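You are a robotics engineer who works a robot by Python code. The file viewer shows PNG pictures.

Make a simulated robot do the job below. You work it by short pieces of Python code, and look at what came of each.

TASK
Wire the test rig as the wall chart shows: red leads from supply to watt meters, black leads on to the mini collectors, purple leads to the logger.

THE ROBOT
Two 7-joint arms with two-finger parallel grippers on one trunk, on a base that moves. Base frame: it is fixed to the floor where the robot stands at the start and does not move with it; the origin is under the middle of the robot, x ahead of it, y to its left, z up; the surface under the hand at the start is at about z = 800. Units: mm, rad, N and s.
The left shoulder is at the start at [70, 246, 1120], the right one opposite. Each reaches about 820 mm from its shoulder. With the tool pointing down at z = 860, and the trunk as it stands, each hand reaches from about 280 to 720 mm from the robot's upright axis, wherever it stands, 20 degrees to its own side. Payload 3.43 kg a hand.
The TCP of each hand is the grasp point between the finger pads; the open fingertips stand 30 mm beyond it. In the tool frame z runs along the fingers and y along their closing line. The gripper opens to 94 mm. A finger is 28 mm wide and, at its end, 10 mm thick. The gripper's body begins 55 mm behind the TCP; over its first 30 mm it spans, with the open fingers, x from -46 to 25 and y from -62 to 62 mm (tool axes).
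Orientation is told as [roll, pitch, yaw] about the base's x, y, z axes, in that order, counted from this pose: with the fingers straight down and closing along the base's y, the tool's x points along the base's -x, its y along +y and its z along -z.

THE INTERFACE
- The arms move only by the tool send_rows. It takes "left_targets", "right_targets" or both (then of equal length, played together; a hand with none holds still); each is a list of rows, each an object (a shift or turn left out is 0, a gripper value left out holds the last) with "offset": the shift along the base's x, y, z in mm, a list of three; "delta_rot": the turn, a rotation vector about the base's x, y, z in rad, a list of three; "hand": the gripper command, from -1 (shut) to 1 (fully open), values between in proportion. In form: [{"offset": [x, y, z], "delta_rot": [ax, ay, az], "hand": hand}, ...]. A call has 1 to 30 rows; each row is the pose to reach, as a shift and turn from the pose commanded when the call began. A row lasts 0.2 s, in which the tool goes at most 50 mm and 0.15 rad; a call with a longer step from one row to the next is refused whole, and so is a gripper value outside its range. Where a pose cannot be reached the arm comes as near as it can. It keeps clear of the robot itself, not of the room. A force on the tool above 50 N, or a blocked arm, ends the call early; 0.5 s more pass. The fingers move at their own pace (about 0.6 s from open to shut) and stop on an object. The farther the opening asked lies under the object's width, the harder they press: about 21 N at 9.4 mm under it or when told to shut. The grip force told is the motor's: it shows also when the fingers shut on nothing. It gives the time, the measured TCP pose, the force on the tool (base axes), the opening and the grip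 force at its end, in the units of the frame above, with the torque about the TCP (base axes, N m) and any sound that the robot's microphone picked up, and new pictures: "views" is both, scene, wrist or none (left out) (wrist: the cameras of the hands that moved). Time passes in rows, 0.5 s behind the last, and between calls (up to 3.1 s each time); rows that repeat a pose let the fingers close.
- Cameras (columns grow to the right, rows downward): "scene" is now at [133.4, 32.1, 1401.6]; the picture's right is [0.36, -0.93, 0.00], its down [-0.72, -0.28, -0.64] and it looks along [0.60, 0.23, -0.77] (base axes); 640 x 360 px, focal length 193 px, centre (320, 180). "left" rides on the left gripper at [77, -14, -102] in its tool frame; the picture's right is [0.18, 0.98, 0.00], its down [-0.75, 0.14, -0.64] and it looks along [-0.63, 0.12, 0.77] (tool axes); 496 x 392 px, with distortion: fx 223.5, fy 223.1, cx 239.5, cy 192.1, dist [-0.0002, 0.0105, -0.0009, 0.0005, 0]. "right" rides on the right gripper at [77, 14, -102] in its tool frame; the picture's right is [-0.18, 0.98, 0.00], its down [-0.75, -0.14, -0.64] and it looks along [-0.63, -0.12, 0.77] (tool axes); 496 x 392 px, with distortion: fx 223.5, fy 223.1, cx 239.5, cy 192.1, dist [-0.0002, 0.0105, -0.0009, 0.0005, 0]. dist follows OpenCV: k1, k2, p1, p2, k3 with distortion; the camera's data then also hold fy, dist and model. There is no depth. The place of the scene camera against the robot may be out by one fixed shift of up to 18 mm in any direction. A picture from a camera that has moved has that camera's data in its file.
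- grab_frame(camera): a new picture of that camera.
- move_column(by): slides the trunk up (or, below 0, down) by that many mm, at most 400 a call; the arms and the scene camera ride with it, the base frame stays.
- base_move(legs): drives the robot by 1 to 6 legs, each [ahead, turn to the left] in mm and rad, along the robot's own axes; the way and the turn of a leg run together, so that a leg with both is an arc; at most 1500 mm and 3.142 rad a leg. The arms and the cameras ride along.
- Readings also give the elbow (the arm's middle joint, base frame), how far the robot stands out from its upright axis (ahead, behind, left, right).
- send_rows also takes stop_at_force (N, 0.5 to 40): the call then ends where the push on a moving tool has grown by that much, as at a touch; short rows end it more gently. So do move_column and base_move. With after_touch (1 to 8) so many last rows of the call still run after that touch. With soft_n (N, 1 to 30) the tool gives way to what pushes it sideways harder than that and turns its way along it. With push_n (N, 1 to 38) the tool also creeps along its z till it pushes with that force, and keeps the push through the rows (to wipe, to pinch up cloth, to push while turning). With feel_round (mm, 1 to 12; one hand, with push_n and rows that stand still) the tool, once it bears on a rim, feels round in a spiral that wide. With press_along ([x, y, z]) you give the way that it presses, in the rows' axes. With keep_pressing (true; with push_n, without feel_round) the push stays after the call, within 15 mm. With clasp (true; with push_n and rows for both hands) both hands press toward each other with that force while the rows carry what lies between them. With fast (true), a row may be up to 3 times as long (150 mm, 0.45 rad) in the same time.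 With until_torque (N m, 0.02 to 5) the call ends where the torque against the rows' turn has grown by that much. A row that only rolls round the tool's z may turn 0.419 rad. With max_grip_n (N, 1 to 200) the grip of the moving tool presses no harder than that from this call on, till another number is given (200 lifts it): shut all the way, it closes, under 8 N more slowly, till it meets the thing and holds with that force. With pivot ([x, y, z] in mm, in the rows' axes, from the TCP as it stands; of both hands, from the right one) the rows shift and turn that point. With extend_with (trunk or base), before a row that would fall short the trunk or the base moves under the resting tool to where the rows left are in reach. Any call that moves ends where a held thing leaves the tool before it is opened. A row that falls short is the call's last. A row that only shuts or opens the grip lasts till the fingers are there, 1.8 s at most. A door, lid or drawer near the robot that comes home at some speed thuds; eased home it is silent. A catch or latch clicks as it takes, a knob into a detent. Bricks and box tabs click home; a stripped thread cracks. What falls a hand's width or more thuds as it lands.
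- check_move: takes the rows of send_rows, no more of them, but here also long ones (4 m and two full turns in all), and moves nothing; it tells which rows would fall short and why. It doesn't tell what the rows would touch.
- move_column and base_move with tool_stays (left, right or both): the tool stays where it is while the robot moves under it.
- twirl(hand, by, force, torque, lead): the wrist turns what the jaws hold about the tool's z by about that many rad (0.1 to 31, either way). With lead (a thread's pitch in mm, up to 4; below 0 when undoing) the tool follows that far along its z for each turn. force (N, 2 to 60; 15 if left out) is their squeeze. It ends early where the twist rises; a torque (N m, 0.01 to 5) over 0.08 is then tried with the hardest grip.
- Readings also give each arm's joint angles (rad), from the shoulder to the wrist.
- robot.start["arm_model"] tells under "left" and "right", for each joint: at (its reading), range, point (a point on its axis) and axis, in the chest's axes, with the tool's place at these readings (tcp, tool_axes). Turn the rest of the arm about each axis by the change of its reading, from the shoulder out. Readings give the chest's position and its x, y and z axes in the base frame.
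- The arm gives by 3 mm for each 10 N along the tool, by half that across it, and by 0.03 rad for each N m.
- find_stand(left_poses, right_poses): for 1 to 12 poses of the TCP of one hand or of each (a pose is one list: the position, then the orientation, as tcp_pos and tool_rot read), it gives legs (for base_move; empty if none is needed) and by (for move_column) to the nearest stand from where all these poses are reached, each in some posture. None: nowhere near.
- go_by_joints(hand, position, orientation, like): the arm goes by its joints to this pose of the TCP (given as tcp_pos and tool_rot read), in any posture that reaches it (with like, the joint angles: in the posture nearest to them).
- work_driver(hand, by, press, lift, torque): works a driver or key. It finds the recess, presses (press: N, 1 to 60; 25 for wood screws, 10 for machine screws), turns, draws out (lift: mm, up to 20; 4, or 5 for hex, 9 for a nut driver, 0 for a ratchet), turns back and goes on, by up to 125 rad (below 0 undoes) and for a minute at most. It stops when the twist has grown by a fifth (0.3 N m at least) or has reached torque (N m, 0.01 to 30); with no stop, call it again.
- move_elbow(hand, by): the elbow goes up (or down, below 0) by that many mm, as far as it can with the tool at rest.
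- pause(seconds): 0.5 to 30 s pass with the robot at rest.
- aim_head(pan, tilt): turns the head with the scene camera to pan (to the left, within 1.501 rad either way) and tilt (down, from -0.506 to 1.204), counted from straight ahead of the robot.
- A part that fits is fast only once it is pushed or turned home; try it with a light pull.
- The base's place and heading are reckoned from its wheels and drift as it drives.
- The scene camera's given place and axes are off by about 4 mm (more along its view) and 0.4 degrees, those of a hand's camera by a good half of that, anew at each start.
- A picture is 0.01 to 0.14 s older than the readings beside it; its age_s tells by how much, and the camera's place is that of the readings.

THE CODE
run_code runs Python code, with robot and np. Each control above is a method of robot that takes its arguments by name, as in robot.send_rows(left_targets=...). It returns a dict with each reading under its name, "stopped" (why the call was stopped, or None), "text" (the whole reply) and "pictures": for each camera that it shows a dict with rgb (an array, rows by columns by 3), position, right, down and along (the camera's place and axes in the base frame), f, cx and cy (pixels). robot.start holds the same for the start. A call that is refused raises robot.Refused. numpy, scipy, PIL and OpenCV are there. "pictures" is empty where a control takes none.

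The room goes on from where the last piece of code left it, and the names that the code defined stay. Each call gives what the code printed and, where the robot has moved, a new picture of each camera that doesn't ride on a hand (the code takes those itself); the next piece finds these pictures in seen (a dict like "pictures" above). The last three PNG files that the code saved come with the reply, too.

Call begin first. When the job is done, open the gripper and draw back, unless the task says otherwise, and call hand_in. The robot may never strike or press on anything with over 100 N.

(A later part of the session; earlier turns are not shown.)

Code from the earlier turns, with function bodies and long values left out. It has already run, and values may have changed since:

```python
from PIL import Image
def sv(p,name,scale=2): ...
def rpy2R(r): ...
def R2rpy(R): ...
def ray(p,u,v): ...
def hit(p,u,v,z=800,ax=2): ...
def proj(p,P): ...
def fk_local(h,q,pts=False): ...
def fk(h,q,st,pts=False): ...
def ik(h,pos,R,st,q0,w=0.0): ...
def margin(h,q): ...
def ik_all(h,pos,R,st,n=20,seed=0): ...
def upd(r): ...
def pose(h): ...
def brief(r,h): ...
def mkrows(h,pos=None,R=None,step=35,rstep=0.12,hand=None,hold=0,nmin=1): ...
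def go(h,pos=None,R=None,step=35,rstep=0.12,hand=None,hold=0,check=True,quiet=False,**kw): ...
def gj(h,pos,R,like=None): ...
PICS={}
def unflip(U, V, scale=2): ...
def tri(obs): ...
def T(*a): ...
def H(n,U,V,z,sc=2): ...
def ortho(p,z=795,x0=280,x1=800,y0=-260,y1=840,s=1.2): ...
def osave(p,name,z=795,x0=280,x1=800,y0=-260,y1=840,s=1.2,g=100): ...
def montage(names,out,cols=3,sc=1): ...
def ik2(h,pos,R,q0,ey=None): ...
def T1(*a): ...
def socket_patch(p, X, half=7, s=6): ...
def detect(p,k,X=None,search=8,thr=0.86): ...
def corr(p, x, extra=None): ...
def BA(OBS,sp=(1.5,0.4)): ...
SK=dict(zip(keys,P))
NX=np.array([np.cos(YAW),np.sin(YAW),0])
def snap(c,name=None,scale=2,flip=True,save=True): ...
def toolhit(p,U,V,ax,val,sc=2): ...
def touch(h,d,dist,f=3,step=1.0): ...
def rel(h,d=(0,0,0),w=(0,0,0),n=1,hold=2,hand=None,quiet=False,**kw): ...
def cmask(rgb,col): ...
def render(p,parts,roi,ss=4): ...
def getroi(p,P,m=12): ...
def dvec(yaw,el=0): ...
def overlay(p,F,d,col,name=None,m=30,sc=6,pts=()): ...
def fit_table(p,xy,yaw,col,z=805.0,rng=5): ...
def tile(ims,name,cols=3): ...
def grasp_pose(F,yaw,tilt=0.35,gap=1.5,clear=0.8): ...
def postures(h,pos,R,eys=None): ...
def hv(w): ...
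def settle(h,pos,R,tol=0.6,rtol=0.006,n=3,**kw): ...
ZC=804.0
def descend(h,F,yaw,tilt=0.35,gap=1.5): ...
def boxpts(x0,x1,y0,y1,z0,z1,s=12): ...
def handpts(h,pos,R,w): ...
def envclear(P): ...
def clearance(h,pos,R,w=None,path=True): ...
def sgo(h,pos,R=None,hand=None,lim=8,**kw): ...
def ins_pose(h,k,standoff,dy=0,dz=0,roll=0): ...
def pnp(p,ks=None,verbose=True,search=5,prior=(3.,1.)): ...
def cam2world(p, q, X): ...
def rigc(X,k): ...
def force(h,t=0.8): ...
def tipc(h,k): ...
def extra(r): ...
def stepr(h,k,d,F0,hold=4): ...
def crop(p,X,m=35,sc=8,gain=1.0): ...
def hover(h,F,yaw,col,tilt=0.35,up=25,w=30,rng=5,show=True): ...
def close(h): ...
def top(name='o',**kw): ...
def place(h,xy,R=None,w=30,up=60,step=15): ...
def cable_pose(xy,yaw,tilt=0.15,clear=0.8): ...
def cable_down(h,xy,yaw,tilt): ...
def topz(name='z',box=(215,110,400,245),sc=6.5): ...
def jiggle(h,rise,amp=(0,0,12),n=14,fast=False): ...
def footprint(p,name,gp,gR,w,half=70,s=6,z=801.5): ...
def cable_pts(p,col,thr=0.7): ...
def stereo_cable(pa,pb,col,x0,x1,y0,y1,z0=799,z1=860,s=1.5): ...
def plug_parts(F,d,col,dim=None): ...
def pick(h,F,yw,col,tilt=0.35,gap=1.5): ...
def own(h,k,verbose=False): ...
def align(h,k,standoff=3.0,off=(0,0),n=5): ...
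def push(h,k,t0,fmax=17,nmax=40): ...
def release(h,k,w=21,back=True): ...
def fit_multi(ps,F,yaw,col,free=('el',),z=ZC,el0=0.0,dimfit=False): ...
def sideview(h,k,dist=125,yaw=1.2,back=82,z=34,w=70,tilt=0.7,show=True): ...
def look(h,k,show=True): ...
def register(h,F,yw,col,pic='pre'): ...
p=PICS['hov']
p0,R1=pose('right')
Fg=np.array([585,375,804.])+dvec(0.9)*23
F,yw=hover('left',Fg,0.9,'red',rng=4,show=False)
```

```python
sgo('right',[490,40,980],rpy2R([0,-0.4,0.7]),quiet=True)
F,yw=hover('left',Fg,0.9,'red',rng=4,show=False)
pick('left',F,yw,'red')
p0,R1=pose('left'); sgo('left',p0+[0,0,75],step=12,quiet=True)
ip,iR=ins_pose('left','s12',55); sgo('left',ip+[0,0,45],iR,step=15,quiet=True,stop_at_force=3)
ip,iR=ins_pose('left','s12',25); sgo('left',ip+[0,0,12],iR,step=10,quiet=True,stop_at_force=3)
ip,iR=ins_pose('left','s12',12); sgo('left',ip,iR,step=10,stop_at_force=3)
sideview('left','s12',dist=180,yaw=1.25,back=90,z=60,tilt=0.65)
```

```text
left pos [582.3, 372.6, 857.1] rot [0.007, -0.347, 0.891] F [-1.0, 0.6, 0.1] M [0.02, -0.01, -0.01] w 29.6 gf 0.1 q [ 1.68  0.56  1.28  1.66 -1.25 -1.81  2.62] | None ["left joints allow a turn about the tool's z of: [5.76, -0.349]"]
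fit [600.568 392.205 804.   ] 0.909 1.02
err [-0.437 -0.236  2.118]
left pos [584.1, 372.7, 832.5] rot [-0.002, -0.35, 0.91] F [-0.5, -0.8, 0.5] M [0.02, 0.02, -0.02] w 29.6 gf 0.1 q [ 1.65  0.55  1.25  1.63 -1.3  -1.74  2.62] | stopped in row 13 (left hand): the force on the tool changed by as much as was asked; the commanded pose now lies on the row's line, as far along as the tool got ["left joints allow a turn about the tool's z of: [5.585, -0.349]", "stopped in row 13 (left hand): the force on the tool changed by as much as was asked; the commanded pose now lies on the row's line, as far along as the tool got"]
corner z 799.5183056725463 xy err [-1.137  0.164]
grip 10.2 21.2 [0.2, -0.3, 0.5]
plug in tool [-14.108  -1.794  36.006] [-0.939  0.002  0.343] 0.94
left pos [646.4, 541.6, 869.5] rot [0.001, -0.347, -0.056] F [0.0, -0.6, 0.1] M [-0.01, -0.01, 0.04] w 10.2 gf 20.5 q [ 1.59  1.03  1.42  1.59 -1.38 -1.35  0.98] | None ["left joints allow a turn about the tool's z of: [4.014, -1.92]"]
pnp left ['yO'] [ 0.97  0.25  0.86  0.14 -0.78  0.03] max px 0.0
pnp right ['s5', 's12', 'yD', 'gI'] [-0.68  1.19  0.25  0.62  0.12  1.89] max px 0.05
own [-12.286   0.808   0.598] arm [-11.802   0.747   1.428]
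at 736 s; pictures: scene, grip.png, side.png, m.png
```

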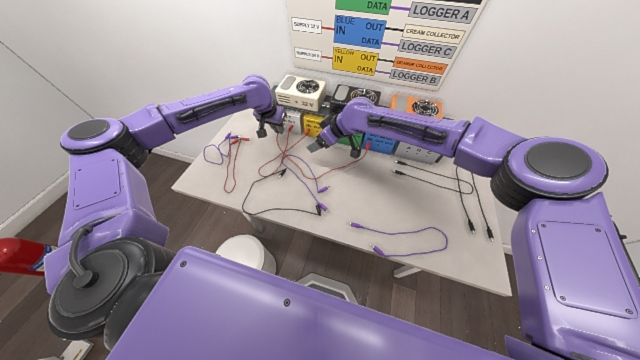

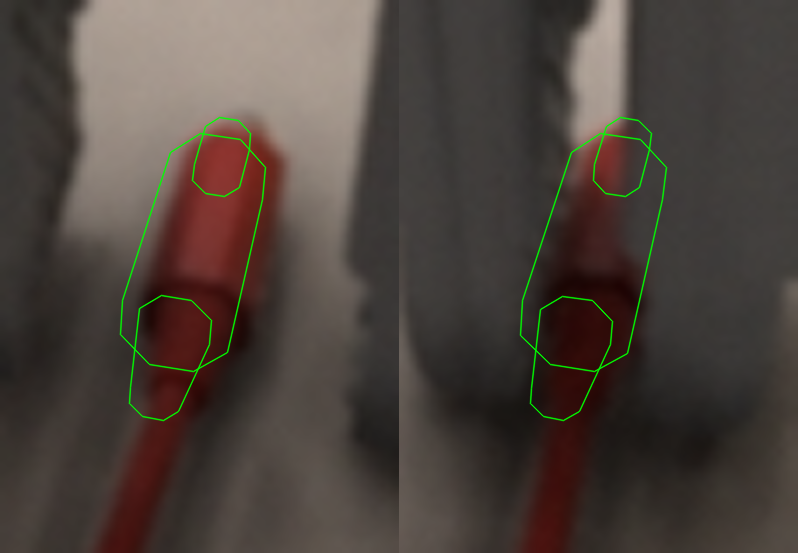

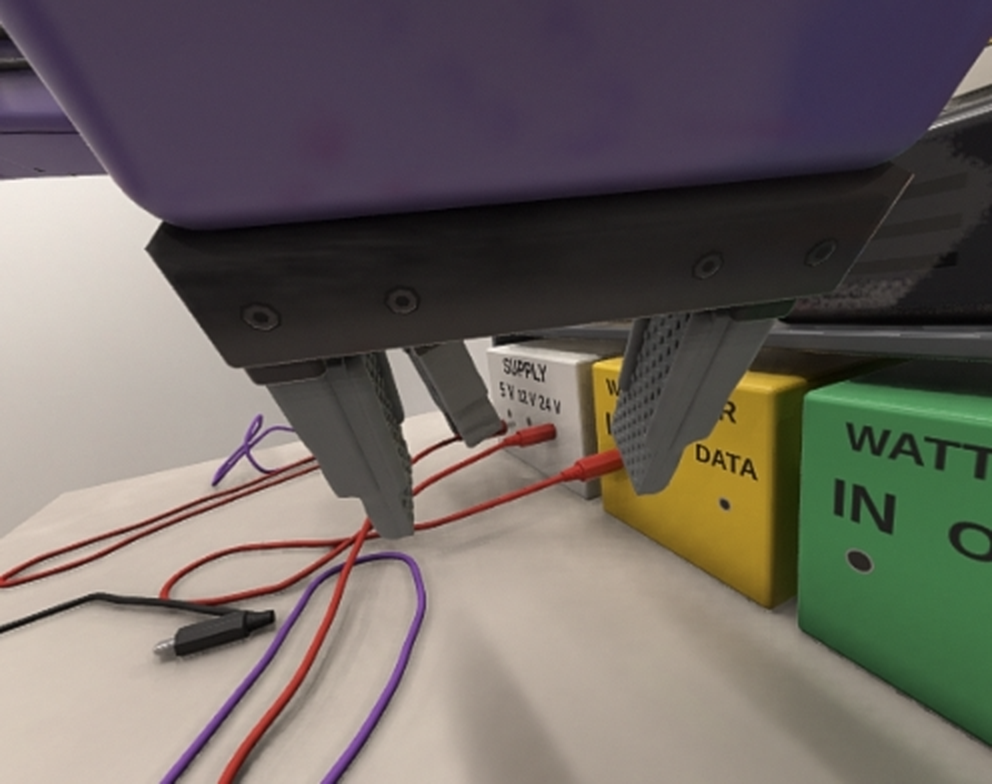

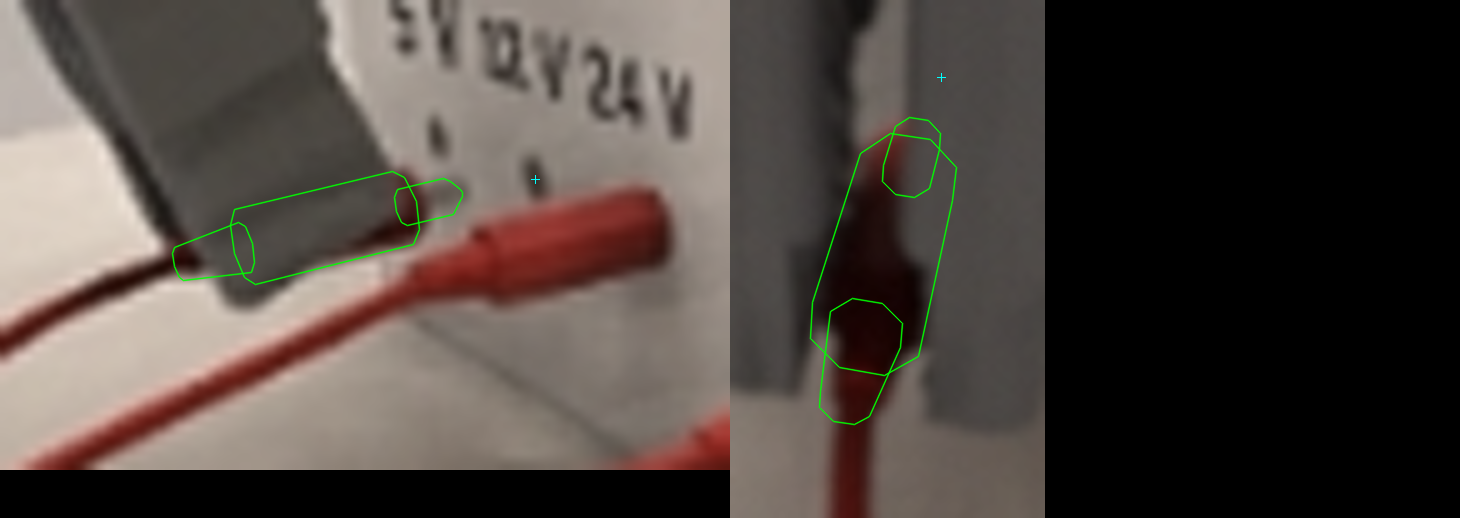

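```python
t=align('left','s12',off=(0,-0.5),n=3); ok=push('left','s12',own('left','s12'))
if ok: release('left','s12',w=20)
pr=snap('right','r',save=False); Image.fromarray(crop(pr,SK['s12']-NX*10,sc=8)).save('z.png')
```

```text
pnp left ['yO'] [ 0.97  0.25  0.87  0.14 -0.78  0.03] max px 0.0
own [-12.29   0.81   0.58] arm [-11.8    0.75   1.43]
own [-2.87  0.26 -1.46] arm [-2.08  0.6  -0.47]
own [-3.48 -0.48 -1.38] arm [-2.84 -0.04 -0.77]
-1.5,0.3,0.5:f0.3,0.1,0.0 | -0.6,1.1,-0.8:f0.2,-0.0,-0.1 | -0.1,0.4,0.8:f-1.1,-0.3,-0.3 | 0.3,0.0,0.3:f-2.0,-1.5,-0.5 | 2.4,-0.1,-0.6:f-3.3,-1.1,-1.7 | 2.7,-0.1,0.2:f-4.4,-0.1,-0.5 | 3.0,-0.1,0.2:f-5.0,0.1,0.2 | 3.1,-0.1,0.3:f-5.7,-0.2,0.4 | 3.0,0.6,-0.7:f-7.3,0.7,0.3 | 3.1,0.5,-0.8:f-8.0,-0.3,0.3 | 5.1,0.5,0.0:f-9.8,0.1,0.5 | 5.4,0.4,-0.0:f-10.7,-0.3,-1.2 | 7.4,0.4,0.1:f-8.0,0.2,-0.2['heard: snap'] | 8.2,-0.2,0.1:f-7.8,1.0,0.2 | 8.3,-0.1,0.1:f-10.9,0.6,0.3 | 8.3,-0.2,0.1:f-13.3,0.2,-0.0 | 8.3,-0.2,0.1:f-13.9,-0.1,0.2 | 8.4,-0.2,-0.1:f-16.7,-0.7,1.0
own now [ 7.72 -0.62 -0.96] snap True w 10.2
pull test 8.9:f-9.4,0.1,0.5 | 9.0:f0.5,0.4,-1.1 | 8.9:f5.0,-0.1,0.1 | 8.8:f-3.1
at 769 s; pictures: scene, z.png
```

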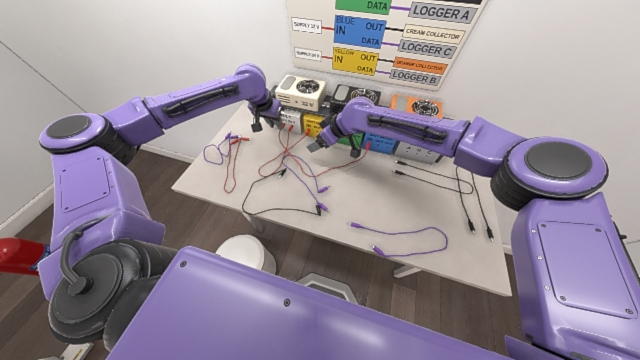

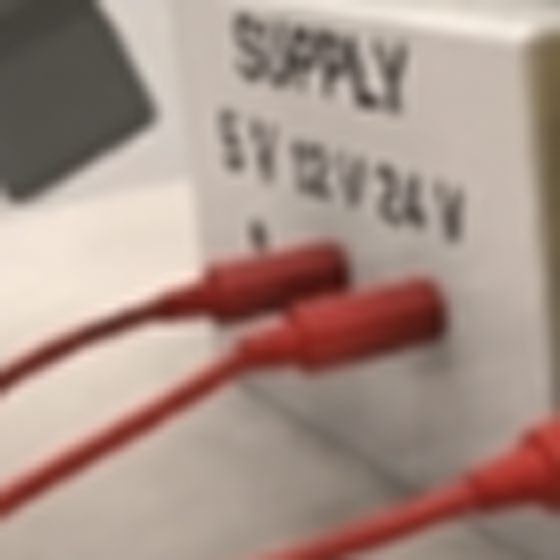

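```python
sgo('right',[540,250,960],quiet=True)
sgo('right',[480,60,1000],rpy2R([0,-0.4,0.6]),quiet=True)
sgo('left',[580,600,950],rpy2R([0,-0.3,-0.2]),quiet=True)
sgo('left',[580,700,900],rpy2R([0,0.05,-0.2]),hand=1,hold=2)
p=snap('left','h1'); osave(p,'o',z=804,x0=470,x1=680,y0=590,y1=830,s=4,g=20)
```

```text
left pos [578.6, 700.4, 901.1] rot [-0.002, 0.05, -0.199] F [-0.4, -0.2, 0.7] M [-0.02, -0.01, 0.0] w 93.4 gf 0.1 q [ 1.74  1.18  1.34  1.33 -0.88 -1.9   0.6 ] | None ["left joints allow a turn about the tool's z of: [3.665, -2.443]"]
at 774 s; pictures: scene, h1.png, o.png
```

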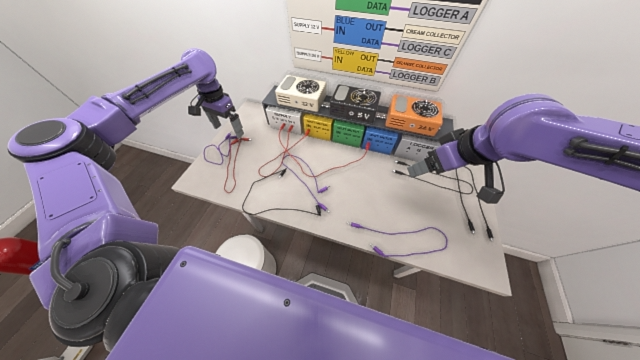

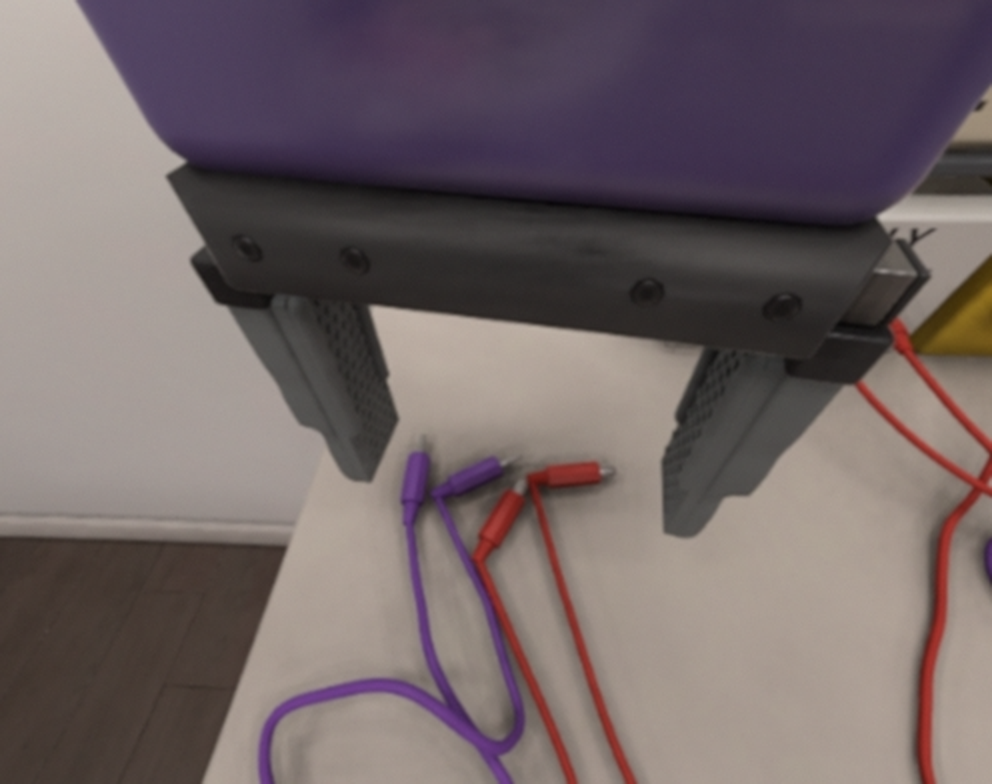

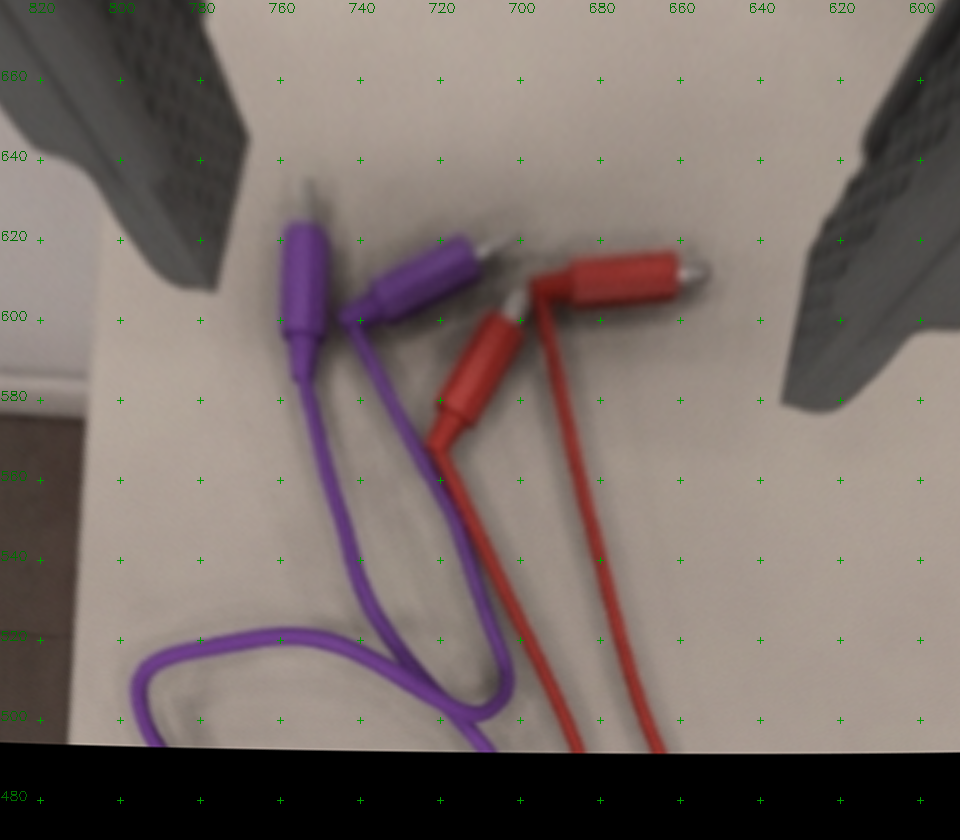

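```python
F,yw,q=fit_table(PICS['h1'],(611,661),-1.52,'red',z=ZC,rng=2); print(F,yw,q)
sgo('left',[600,685,890],rpy2R([0,-0.35,yw]),hand=hv(24),quiet=True)
F,yw=hover('left',F,yw,'red',rng=2,w=24,show=False)
pick('left',F,yw,'red',gap=1.0)
p0,R1=pose('left'); sgo('left',p0+[-10,-10,100],step=12,quiet=True,stop_at_force=3)
sgo('left',[560,520,1020],rpy2R([0,-0.35,-0.7]),step=15,quiet=True,stop_at_force=3)
ip,iR=ins_pose('left','gI',60); sgo('left',ip+[0,20,90],iR,step=15,quiet=True,stop_at_force=3)
ip,iR=ins_pose('left','gI',30); sgo('left',ip+[0,0,12],iR,step=12,quiet=True,stop_at_force=3)
ip,iR=ins_pose('left','gI',12); sgo('left',ip,iR,step=10,stop_at_force=3)
sideview('left','gI',dist=135,z=50,show=False)
```

```text
[611.23  662.429 804.   ] -1.4409171880627643 1.05
left pos [609.2, 687.4, 858.5] rot [0.001, -0.351, -1.436] F [-0.4, -0.2, 0.3] M [0.06, -0.01, 0.03] w 23.9 gf 0.1 q [ 1.54  1.13  1.44  1.09 -0.66 -1.66 -0.99] | None ["left joints allow a turn about the tool's z of: [2.094, -4.189]"]
fit [612.643 662.676 804.   ] -1.476 1.03
err [-0.52  -0.503 -2.082]
left pos [610.8, 686.8, 832.9] rot [-0.001, -0.355, -1.477] F [-0.6, -0.2, 0.9] M [-0.02, 0.0, 0.03] w 23.8 gf 0.0 q [ 1.5   1.1   1.42  1.04 -0.65 -1.62 -1.08] | stopped in row 9 (left hand): the force on the tool changed by as much as was asked; the commanded pose now lies on the row's line, as far along as the tool got ["left joints allow a turn about the tool's z of: [1.92, -4.712]", "stopped in row 9 (left hand): the force on the tool changed by as much as was asked; the commanded pose now lies on the row's line, as far along as the tool got"]
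corner z 799.9043542868146 xy err [ 0.48  -0.203]
grip 10.0 20.7 [0.2, -0.3, 0.8]
plug in tool [-12.024  -0.249  35.382] [-0.938 -0.005  0.348] 0.94
left pos [636.4, 320.8, 867.0] rot [-0.005, -0.358, -0.055] F [0.0, 0.2, -0.1] M [0.02, -0.02, 0.0] w 10.0 gf 20.8 q [ 1.75  0.51  1.21  1.54 -1.36 -1.31  1.45] | None ["left joints allow a turn about the tool's z of: [4.363, -1.571]"]
pnp left ['yO', 'yD', 'gO', 'gD', 'bO', 'cream'] [-0.39  1.29  0.2   1.72 -1.   -0.76] max px 0.06
pnp right ['gO', 'gD', 'bO', 'bD'] [-2.21  5.1   0.37  1.2   0.43  2.79] max px 0.15
own [-12.392   1.649  -1.132] arm [-10.959  -0.029  -0.566]
at 814 s; pictures: scene, grip.png, m.png
```

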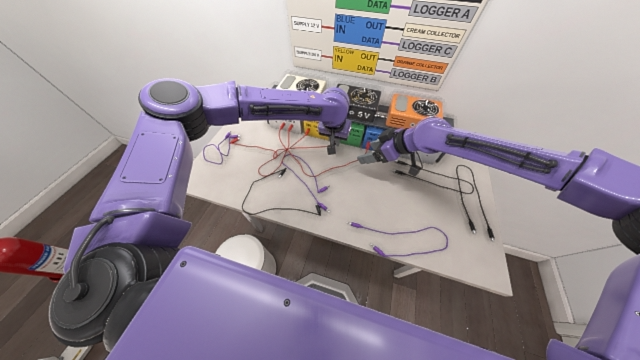

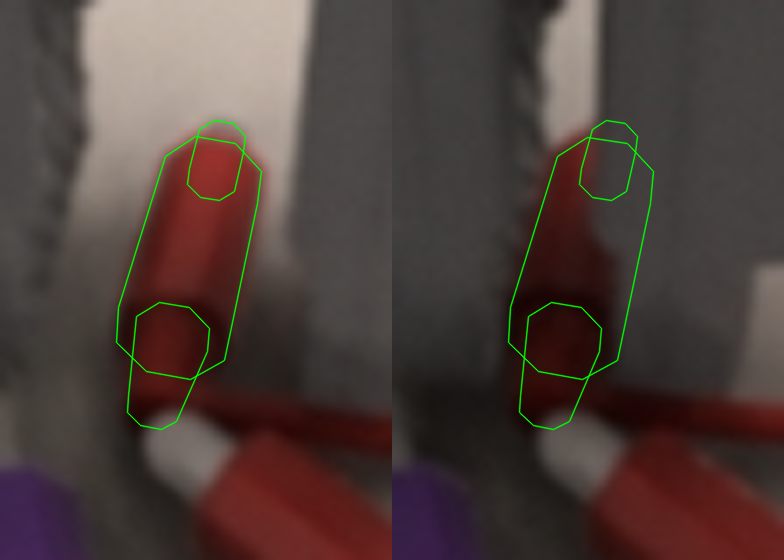

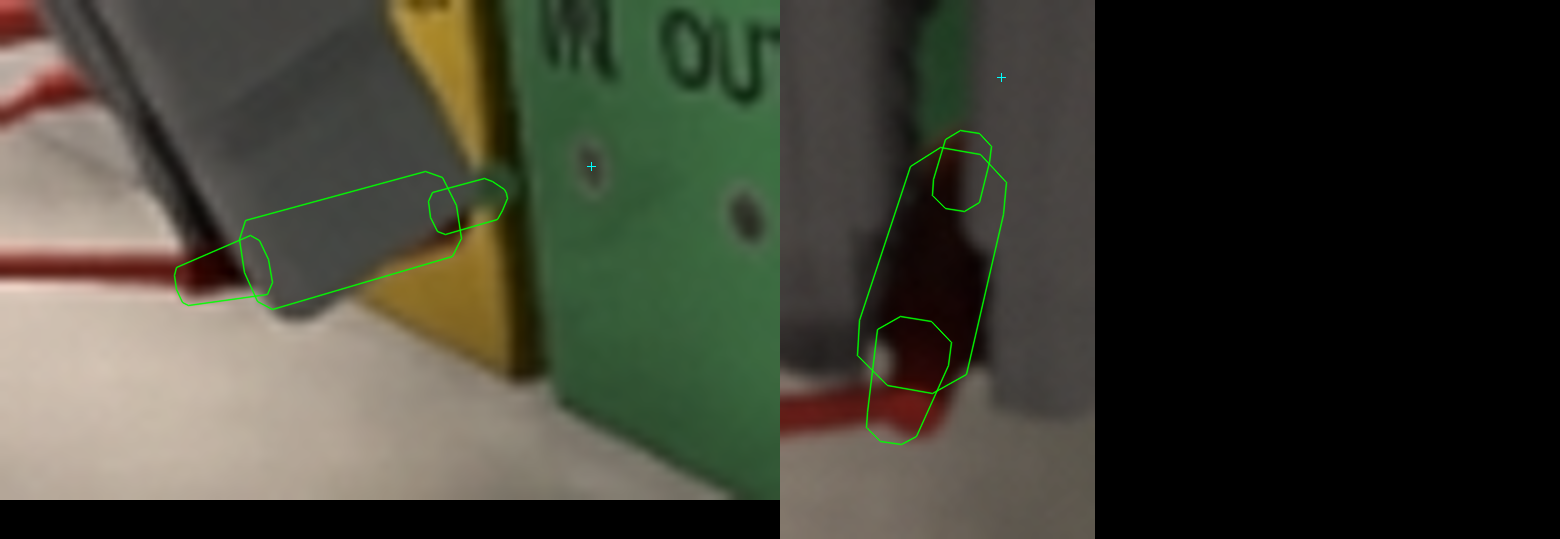

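```python
t=align('left','gI',off=(0,-0.7),n=3); ok=push('left','gI',own('left','gI'))
if ok: release('left','gI',w=21)
pr=snap('right','r',save=False); Image.fromarray(crop(pr,SK['gI']-NX*10,sc=6)).save('z.png')
if ok:
    sgo('right',[480,60,1000],rpy2R([0,-0.4,0.6]),quiet=True)
    sgo('left',[580,380,950],quiet=True)
    sgo('left',[570,650,930],rpy2R([0,0.05,-0.2]),hand=1,hold=2,quiet=True)
    p=snap('left','h1',save=False); osave(p,'o',z=804,x0=450,x1=700,y0=480,y1=800,s=3.5,g=20)
```

```text
pnp left ['yO', 'yD', 'gO', 'gD', 'bO', 'cream'] [-0.3   1.24  0.19  1.74 -0.98 -0.77] max px 0.08
own [-12.4    1.67  -1.12] arm [-10.96  -0.03  -0.57]
own [-2.24  0.01  1.53] arm [-1.41 -2.29  2.23]
own [-2.92 -0.98 -2.4 ] arm [-1.64 -1.8  -1.07]
-2.6,2.4,-1.2:f0.0,-0.2,-0.0 | -1.0,1.6,-0.2:f0.4,0.1,0.2 | -0.9,1.7,-0.1:f0.1,-0.1,0.2 | 0.2,-0.1,-1.3:f-1.6,0.0,-2.1 | 0.9,1.5,-0.4:f-2.4,0.2,-0.8 | 1.2,1.4,-0.3:f-3.0,-0.2,-0.8 | 2.8,0.9,-1.9:f-4.7,0.0,-0.8 | 1.4,0.8,-1.2:f-5.0,0.7,0.8 | 1.7,0.9,-1.2:f-5.8,0.7,0.8 | 5.0,1.3,-1.6:f-7.0,-0.8,0.9 | 5.1,1.3,-1.6:f-8.0,0.0,-0.6 | 5.3,0.3,-1.6:f-9.7,0.5,-0.7 | 6.2,2.3,-1.1:f-8.7,0.1,1.1 | 6.7,2.2,-1.0:f-8.0,0.5,-0.4['heard: snap'] | 8.0,1.1,-1.9:f-7.7,0.3,-1.0 | 8.2,1.1,-2.0:f-8.6,1.2,0.9 | 8.3,1.2,-1.9:f-11.2,0.7,-1.0 | 8.3,1.1,-1.9:f-12.3,-0.5,-0.9 | 8.3,1.1,-1.9:f-14.9,-0.0,0.8
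own now [ 8.55  0.45 -1.06] snap True w 10.0
pull test 10.0:f-8.7,0.1,0.7 | 10.1:f1.4,-1.7,-0.1 | 10.0:f0.3
at 852 s; pictures: scene, z.png, o.png
```

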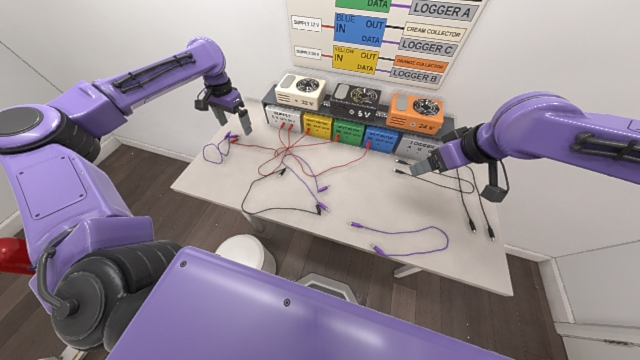

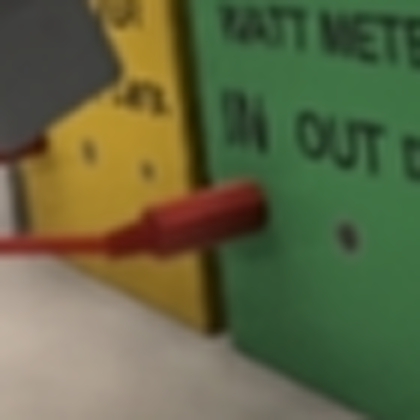

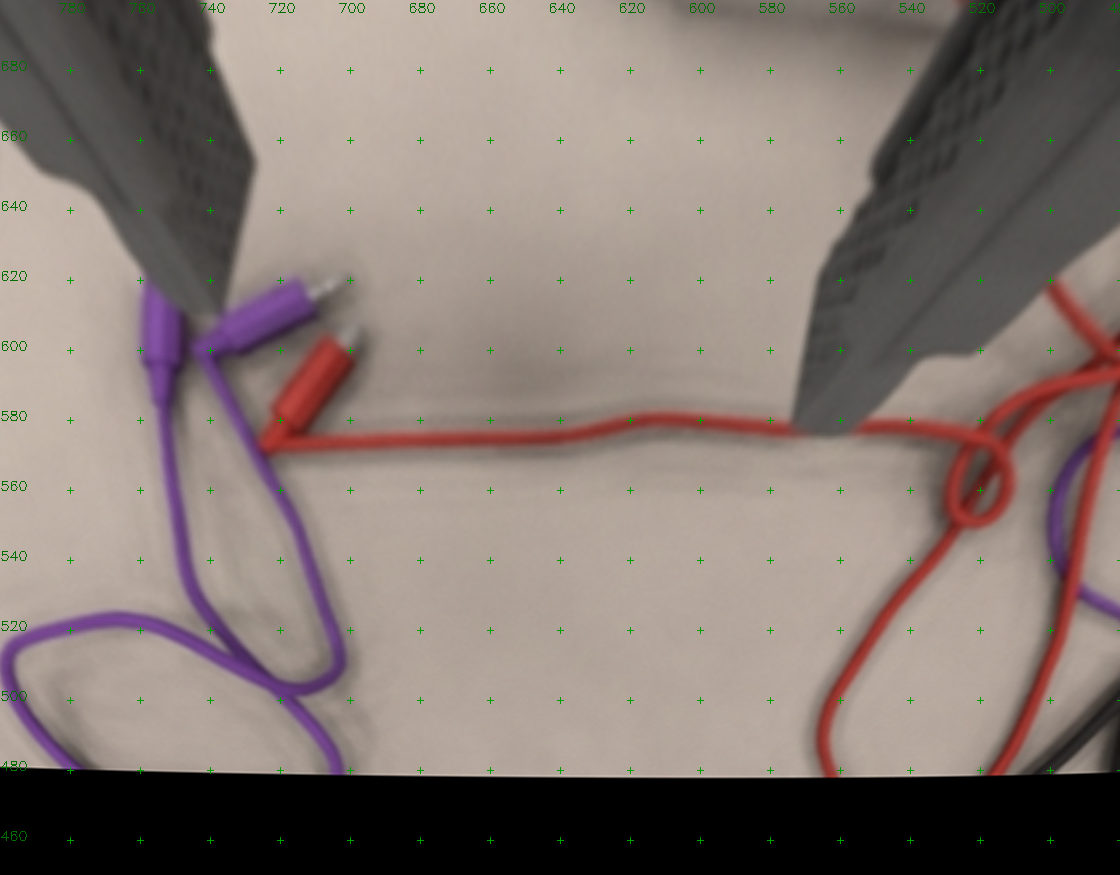

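```python
def dress(h,xy,yaw,end,endyaw,lift=95,run=60,w=24,tilt=0.1):
    # yaw: hand yaw at the pinch (plug on the tool's rear side); end: fingertip place at release; endyaw: hand yaw at release
    gp,gR=cable_pose(xy,yaw,tilt)
    sgo(h,gp+[0,0,45],gR,hand=hv(w),quiet=True)
    cable_down(h,xy,yaw,tilt); close(h)
    p0,R1=pose(h); sgo(h,p0+[0,0,lift],step=12,quiet=True,stop_at_force=4)
    e=np.array([*end,0.]); d=dvec(endyaw); R=rpy2R([0,-tilt,endyaw])
    sgo(h,e-d*run+[0,0,832+lift],R,step=12,quiet=True,stop_at_force=4)
    sgo(h,e-d*run+[0,0,900],step=10,quiet=True,stop_at_force=4)
    sgo(h,e-d*run*0.55+[0,0,868],step=8,quiet=True,stop_at_force=4)
    sgo(h,e+[0,0,837],step=8,quiet=True,stop_at_force=4)
    rel(h,hand=hv(w),hold=3,quiet=True); rel(h,[0,0,70],n=5,quiet=True)
dress('left',(574,668),-1.55,(575,605),-2.4)
sgo('left',[580,620,930],rpy2R([0,-0.2,-0.8]),quiet=True)
sgo('left',[590,625,900],rpy2R([0,-0.1,0.5]),hand=hv(60),hold=2)
p=snap('left','h1',save=False); osave(p,'o',z=804,x0=520,x1=720,y0=540,y1=760,s=4,g=20)
```

```text
low z 799.9522669088337 [ 0.68  -0.715 -0.848]
grip 3.1 20.9 [-0.7, 0.3, 0.1]
left pos [588.3, 624.1, 900.2] rot [-0.001, -0.098, 0.499] F [-0.3, -1.0, -0.3] M [-0.01, 0.0, 0.04] w 60.2 gf 0.0 q [ 2.09  1.11  0.91  1.58 -0.96 -1.58  1.41] | None ["left joints allow a turn about the tool's z of: [4.538, -2.967]"]
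at 884 s; pictures: scene, o.png
```

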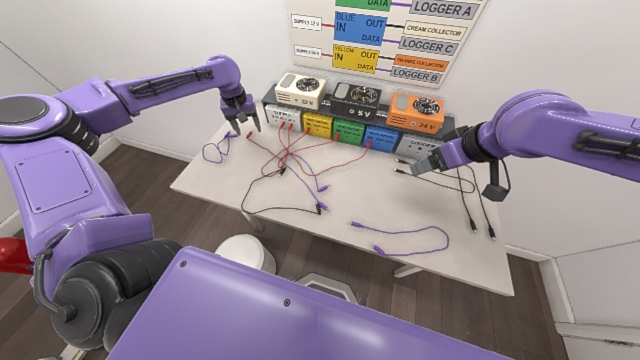

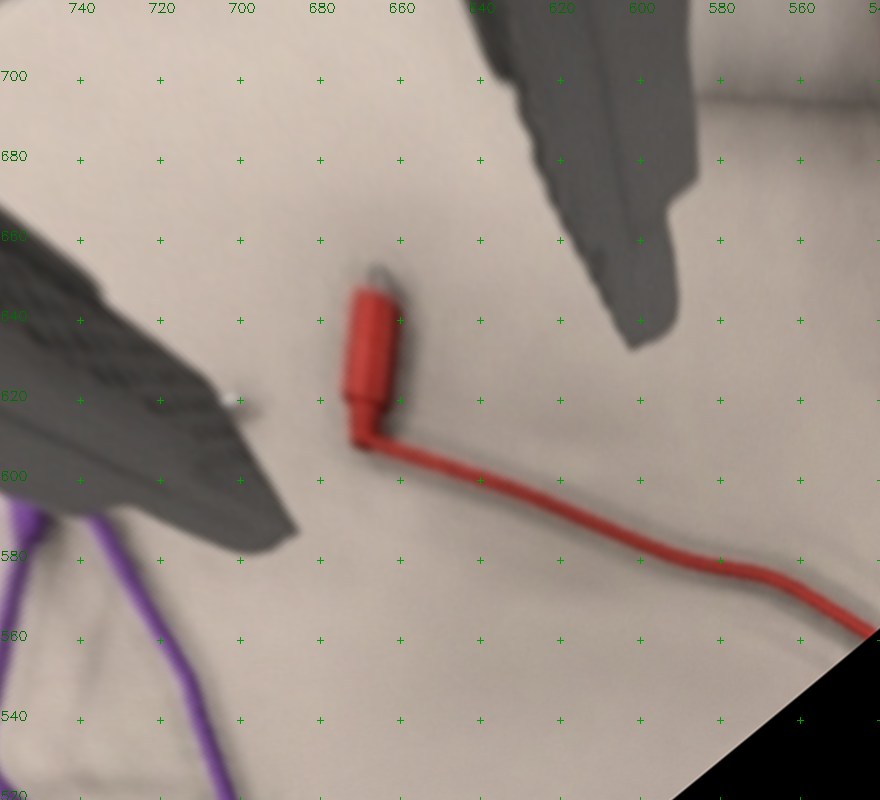

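```python
F,yw,q=fit_table(PICS['h1'],(644,666),-0.1,'red',z=ZC,rng=2); print(F,yw,q)
F,yw=hover('left',F,yw,'red',rng=2,w=26,show=False)
pick('left',F,yw,'red',gap=2.0)
p0,R1=pose('left'); sgo('left',p0+[0,0,60],step=12,quiet=True,stop_at_force=3)
ip,iR=ins_pose('left','s5',35); sgo('left',ip+[0,0,20],iR,step=12,quiet=True,stop_at_force=3)
ip,iR=ins_pose('left','s5',12); sgo('left',ip,iR,step=10,stop_at_force=3)
sideview('left','s5',dist=205,yaw=1.3,back=90,z=75,tilt=0.65,show=False)
```

```text
[643.529 665.987 804.   ] -0.07988068749585235 1.05
left pos [620.1, 669.7, 859.4] rot [-0.004, -0.347, -0.082] F [-0.2, -0.4, -0.6] M [0.04, -0.01, 0.01] w 26.1 gf 0.1 q [ 1.88  1.25  1.05  1.54 -1.23 -1.18  0.57] | None ["left joints allow a turn about the tool's z of: [3.491, -2.443]"]
fit [641.608 665.384 804.   ] -0.091 1.03
err [-0.177 -0.907  0.318]
left pos [614.9, 668.0, 832.9] rot [0.004, -0.353, -0.088] F [1.1, 0.3, 1.5] M [0.0, 0.02, 0.01] w 26.0 gf 0.0 q [ 1.85  1.25  1.01  1.56 -1.28 -1.1   0.57] | stopped in row 11 (left hand): the force on the tool changed by as much as was asked; the commanded pose now lies on the row's line, as far along as the tool got ["left joints allow a turn about the tool's z of: [3.491, -2.443]", "stopped in row 11 (left hand): the force on the tool changed by as much as was asked; the commanded pose now lies on the row's line, as far along as the tool got"]
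corner z 799.91003009084 xy err [-1.377  0.293]
grip 10.2 20.7 [0.4, 0.4, 1.6]
plug in tool [-15.134  -0.441  36.469] [-0.938 -0.003  0.346] 0.97
left pos [645.4, 574.3, 867.9] rot [-0.003, -0.352, -0.06] F [-0.2, 0.1, 0.5] M [0.02, 0.0, -0.04] w 10.1 gf 21.0 q [ 1.92  1.04  0.99  1.57 -1.25 -1.16  0.84] | None ["left joints allow a turn about the tool's z of: [3.84, -3.665]"]
no sockets
pnp right ['s5', 'yO', 'yD'] [-2.05  0.37  2.12  0.52 -0.52  1.28] max px 0.07
own [-13.565  -0.917   0.239] arm [-13.565  -0.917   0.239]
at 906 s; pictures: scene, grip.png, m.png
```

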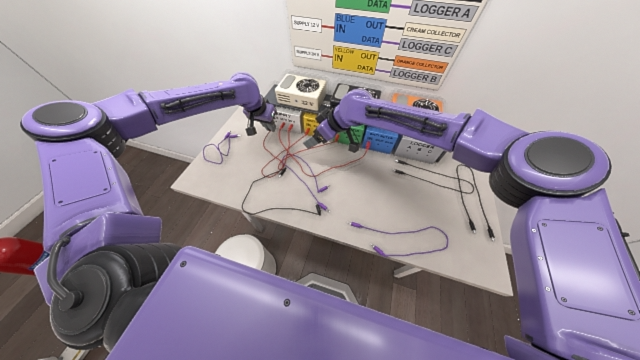

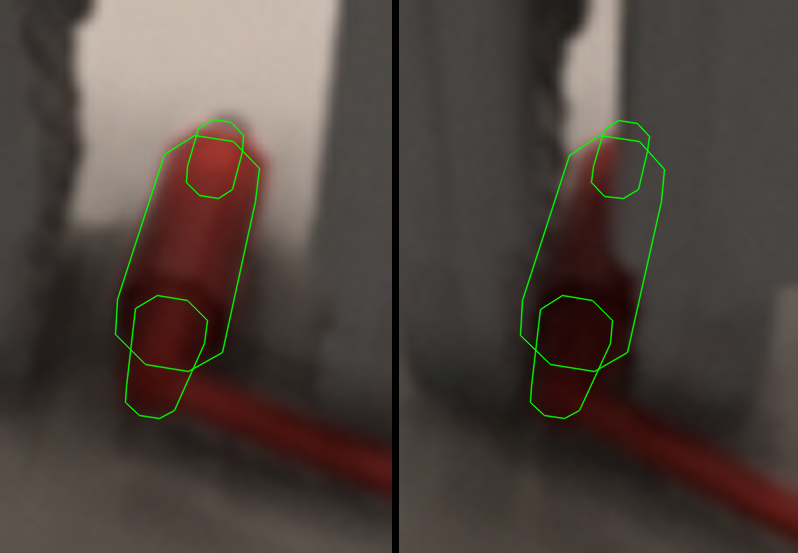

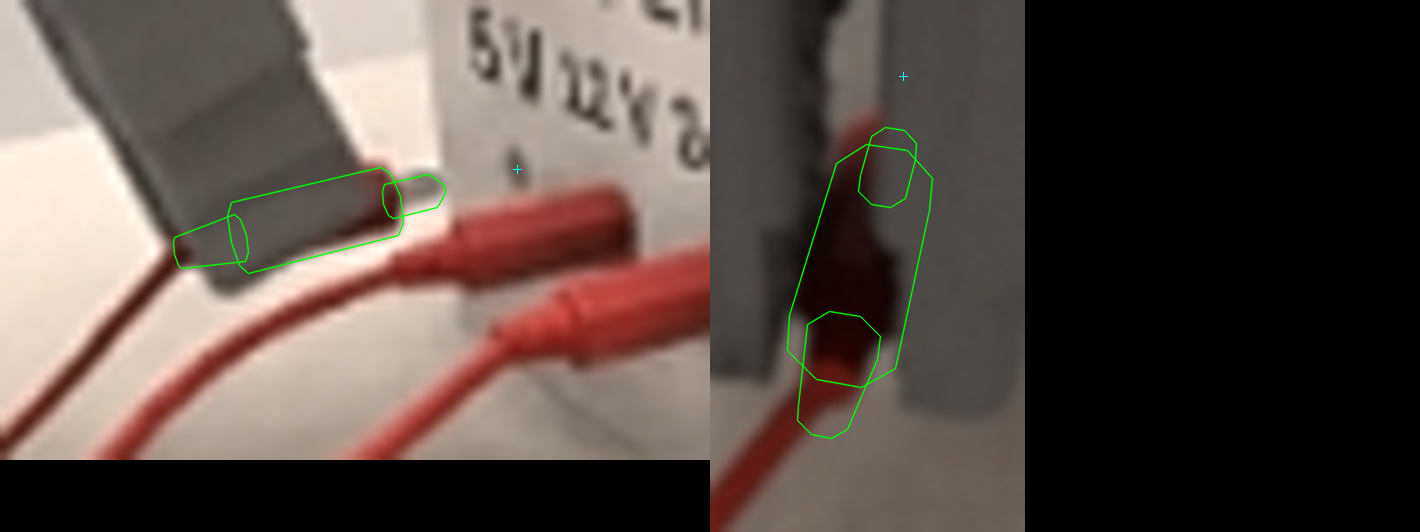

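```python
t=align('left','s5',off=(-0.9,-0.3),n=3); ok=push('left','s5',own('left','s5'))
if ok: release('left','s5',w=20)
pr=snap('right','r',save=False); Image.fromarray(crop(pr,SK['s5']-NX*10,sc=8)).save('z.png')
```

```text
no sockets
own [-13.57  -0.92   0.24] arm [-13.57  -0.92   0.24]
no sockets
own [-1.38 -0.32 -1.96] arm [-1.38 -0.32 -1.96]
no sockets
own [-3.39 -0.24  0.74] arm [-3.39 -0.24  0.74]
no sockets
-0.8,-0.5,0.0:f0.1,-0.1,-0.1 | 0.1,-0.3,-1.6:f0.1,0.1,-0.2 | 1.3,-0.3,0.4:f0.2,-0.4,-0.4 | 1.6,-0.5,0.3:f-0.5,1.4,0.7 | 2.4,0.9,-1.2:f-1.7,1.6,-1.0 | 3.0,-0.1,-0.8:f-2.7,-0.3,-0.7 | 4.5,0.2,-1.3:f-4.1,0.5,0.1 | 5.1,0.3,-1.3:f-4.6,-0.1,0.8 | 4.2,0.1,1.0:f-5.3,-0.7,0.1 | 5.6,0.1,-0.4:f-6.9,0.0,-0.2 | 5.9,0.0,-0.5:f-7.9,-0.2,0.2 | 6.7,0.0,0.5:f-9.3,-1.0,0.1 | 6.9,0.0,0.5:f-10.2,-0.5,-0.3 | 7.1,-0.0,0.4:f-11.2,0.7,-0.1 | 10.1,0.1,-0.7:f-8.1,-0.1,-0.0['heard: snap'] | 11.9,-0.1,-1.3:f-8.8,-0.4,0.2 | 11.9,-0.1,-1.3:f-9.6,-0.0,-0.2 | 12.0,0.1,-1.3:f-13.2,-0.0,-0.2 | 12.1,-0.0,-1.3:f-14.0,0.2,-0.1
no sockets
own now [12.06 -0.21 -1.33] snap True w 10.1
pull test 12.0:f-7.1,1.4,0.1 | 11.9:f-0.1,0.3,0.5 | 11.9:f2.7,0.4,1.1 | 12.0:f-2.0
at 940 s; pictures: scene, z.png
```

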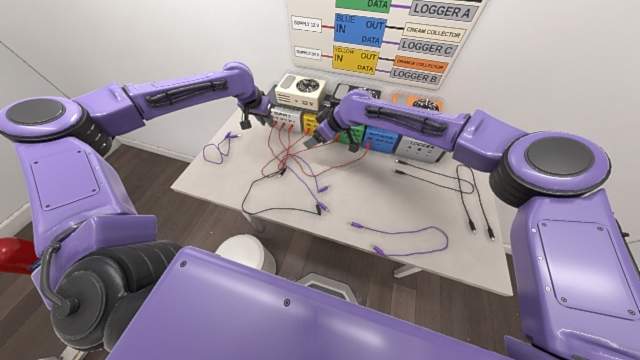

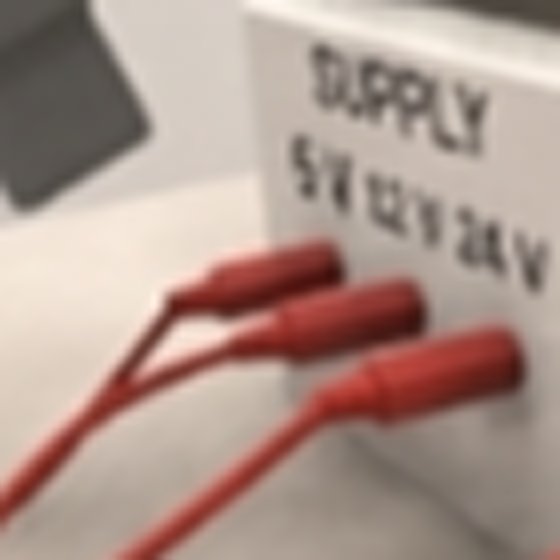

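```python
sgo('left',[560,640,1000],rpy2R([0,-0.3,-0.3]),quiet=True)
sgo('right',[500,360,960],rpy2R([0,-0.3,0.6]),hand=1,quiet=True)
sgo('right',[480,400,940],rpy2R([0.1,-0.05,0.3]),hold=2)
p=snap('right','h1'); osave(p,'o',z=802,x0=330,x1=690,y0=200,y1=640,s=3,g=50)
```

```text
right pos [479.7, 399.2, 940.8] rot [0.108, -0.049, 0.305] F [0.1, -1.1, -0.7] M [-0.05, 0.03, 0.01] w 93.6 gf 0.1 q [ 2.17 -0.33  1.    1.18 -0.29 -1.3   1.15] | None ["right joints allow a turn about the tool's z of: [0.0, -4.712]"]
at 944 s; pictures: scene, h1.png, o.png
```

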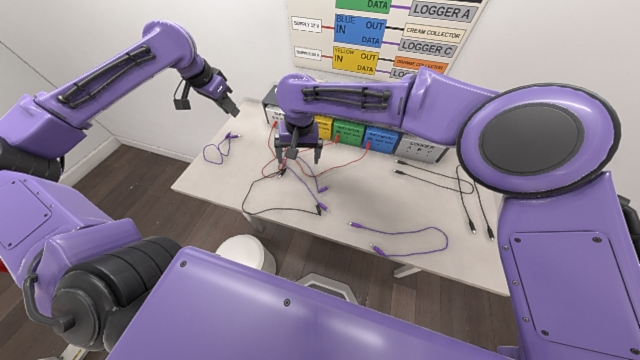

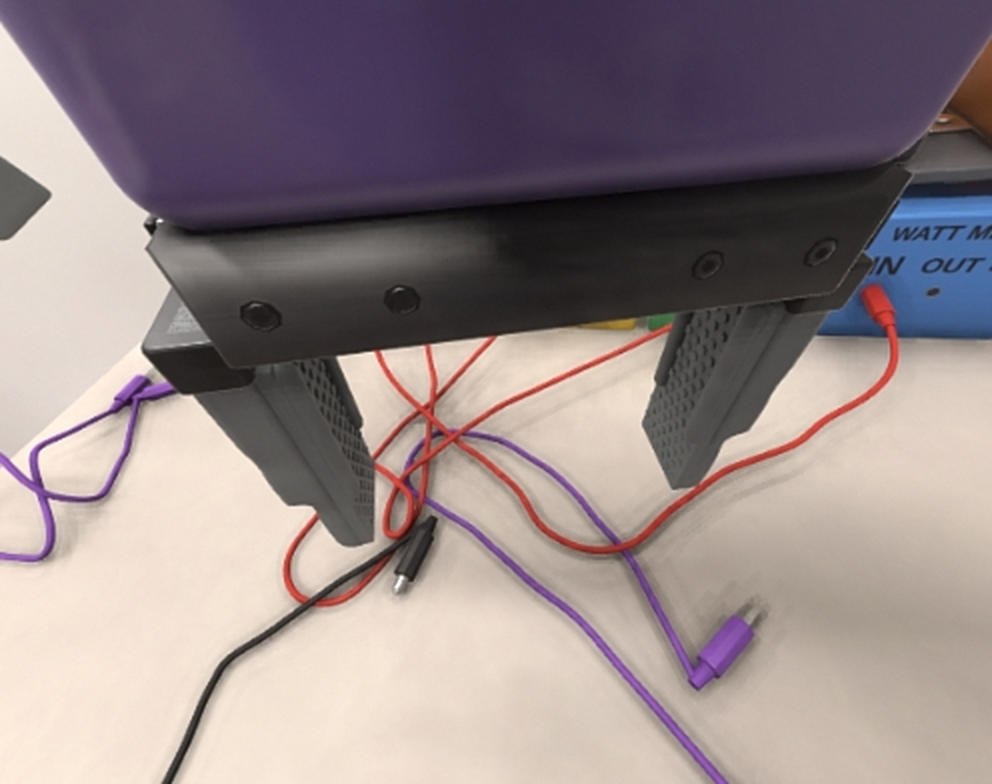

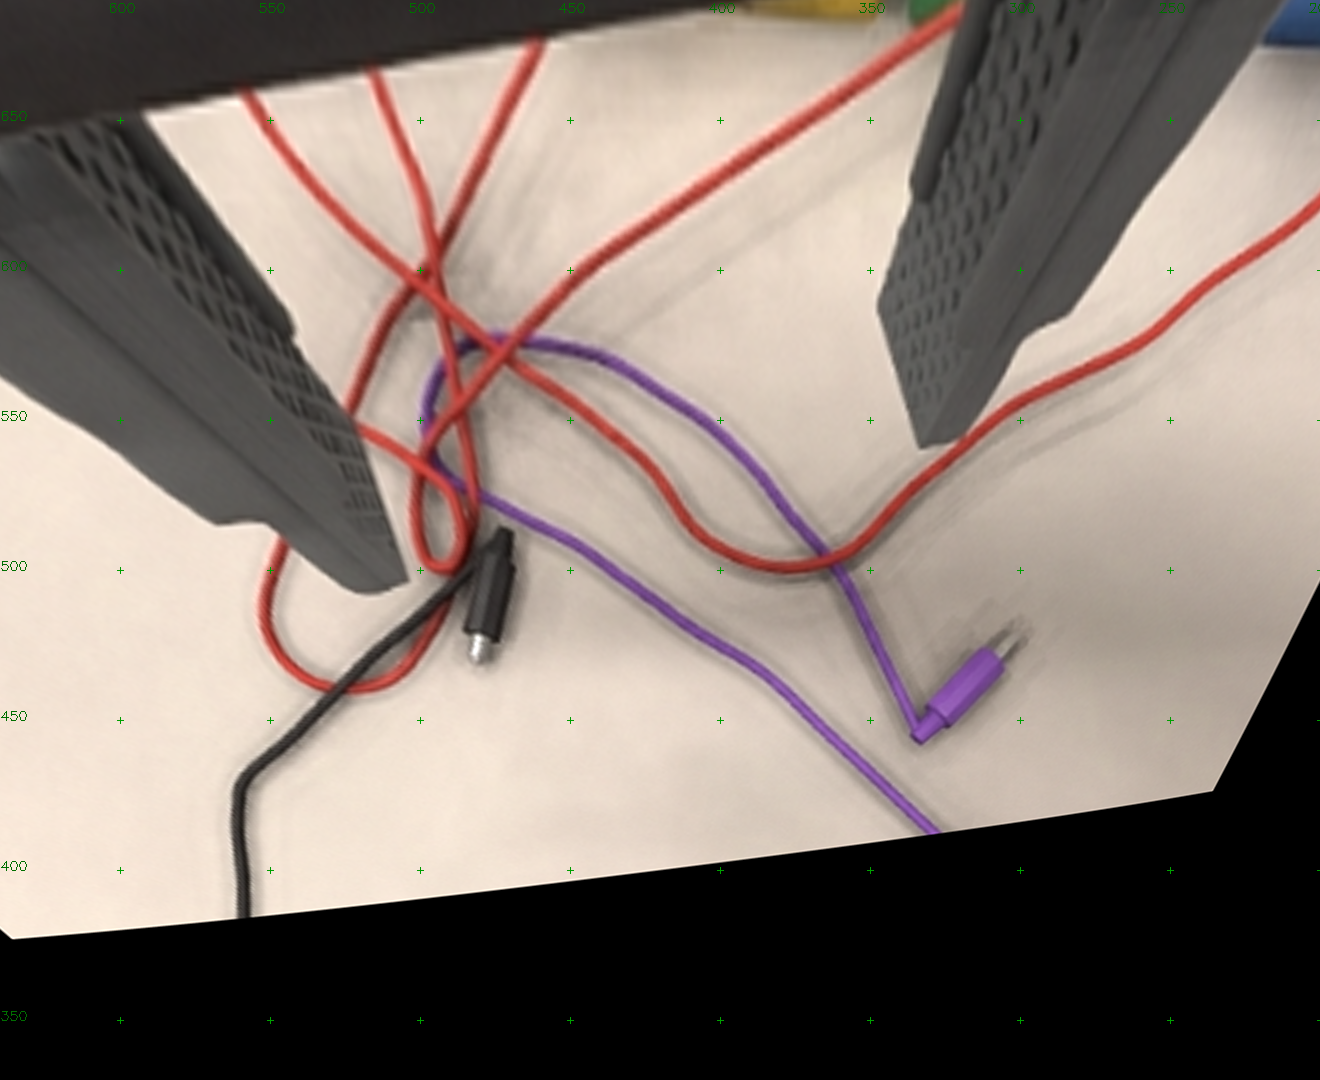

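```python
sgo('right',[400,300,900],rpy2R([0,-0.1,0.5]),hold=2)
p=snap('right','h1',save=False); osave(p,'o',z=804,x0=320,x1=500,y0=200,y1=440,s=4,g=20)
```

```text
right pos [399.8, 299.9, 896.8] rot [0.002, -0.103, 0.498] F [0.0, -0.5, 1.0] M [-0.05, -0.04, 0.03] w 93.6 gf 0.0 q [ 2.38 -0.1   0.96  1.86 -0.61 -0.94  1.15] | None ["right joints allow a turn about the tool's z of: [1.047, -4.887]"]
at 946 s; pictures: scene, o.png
```

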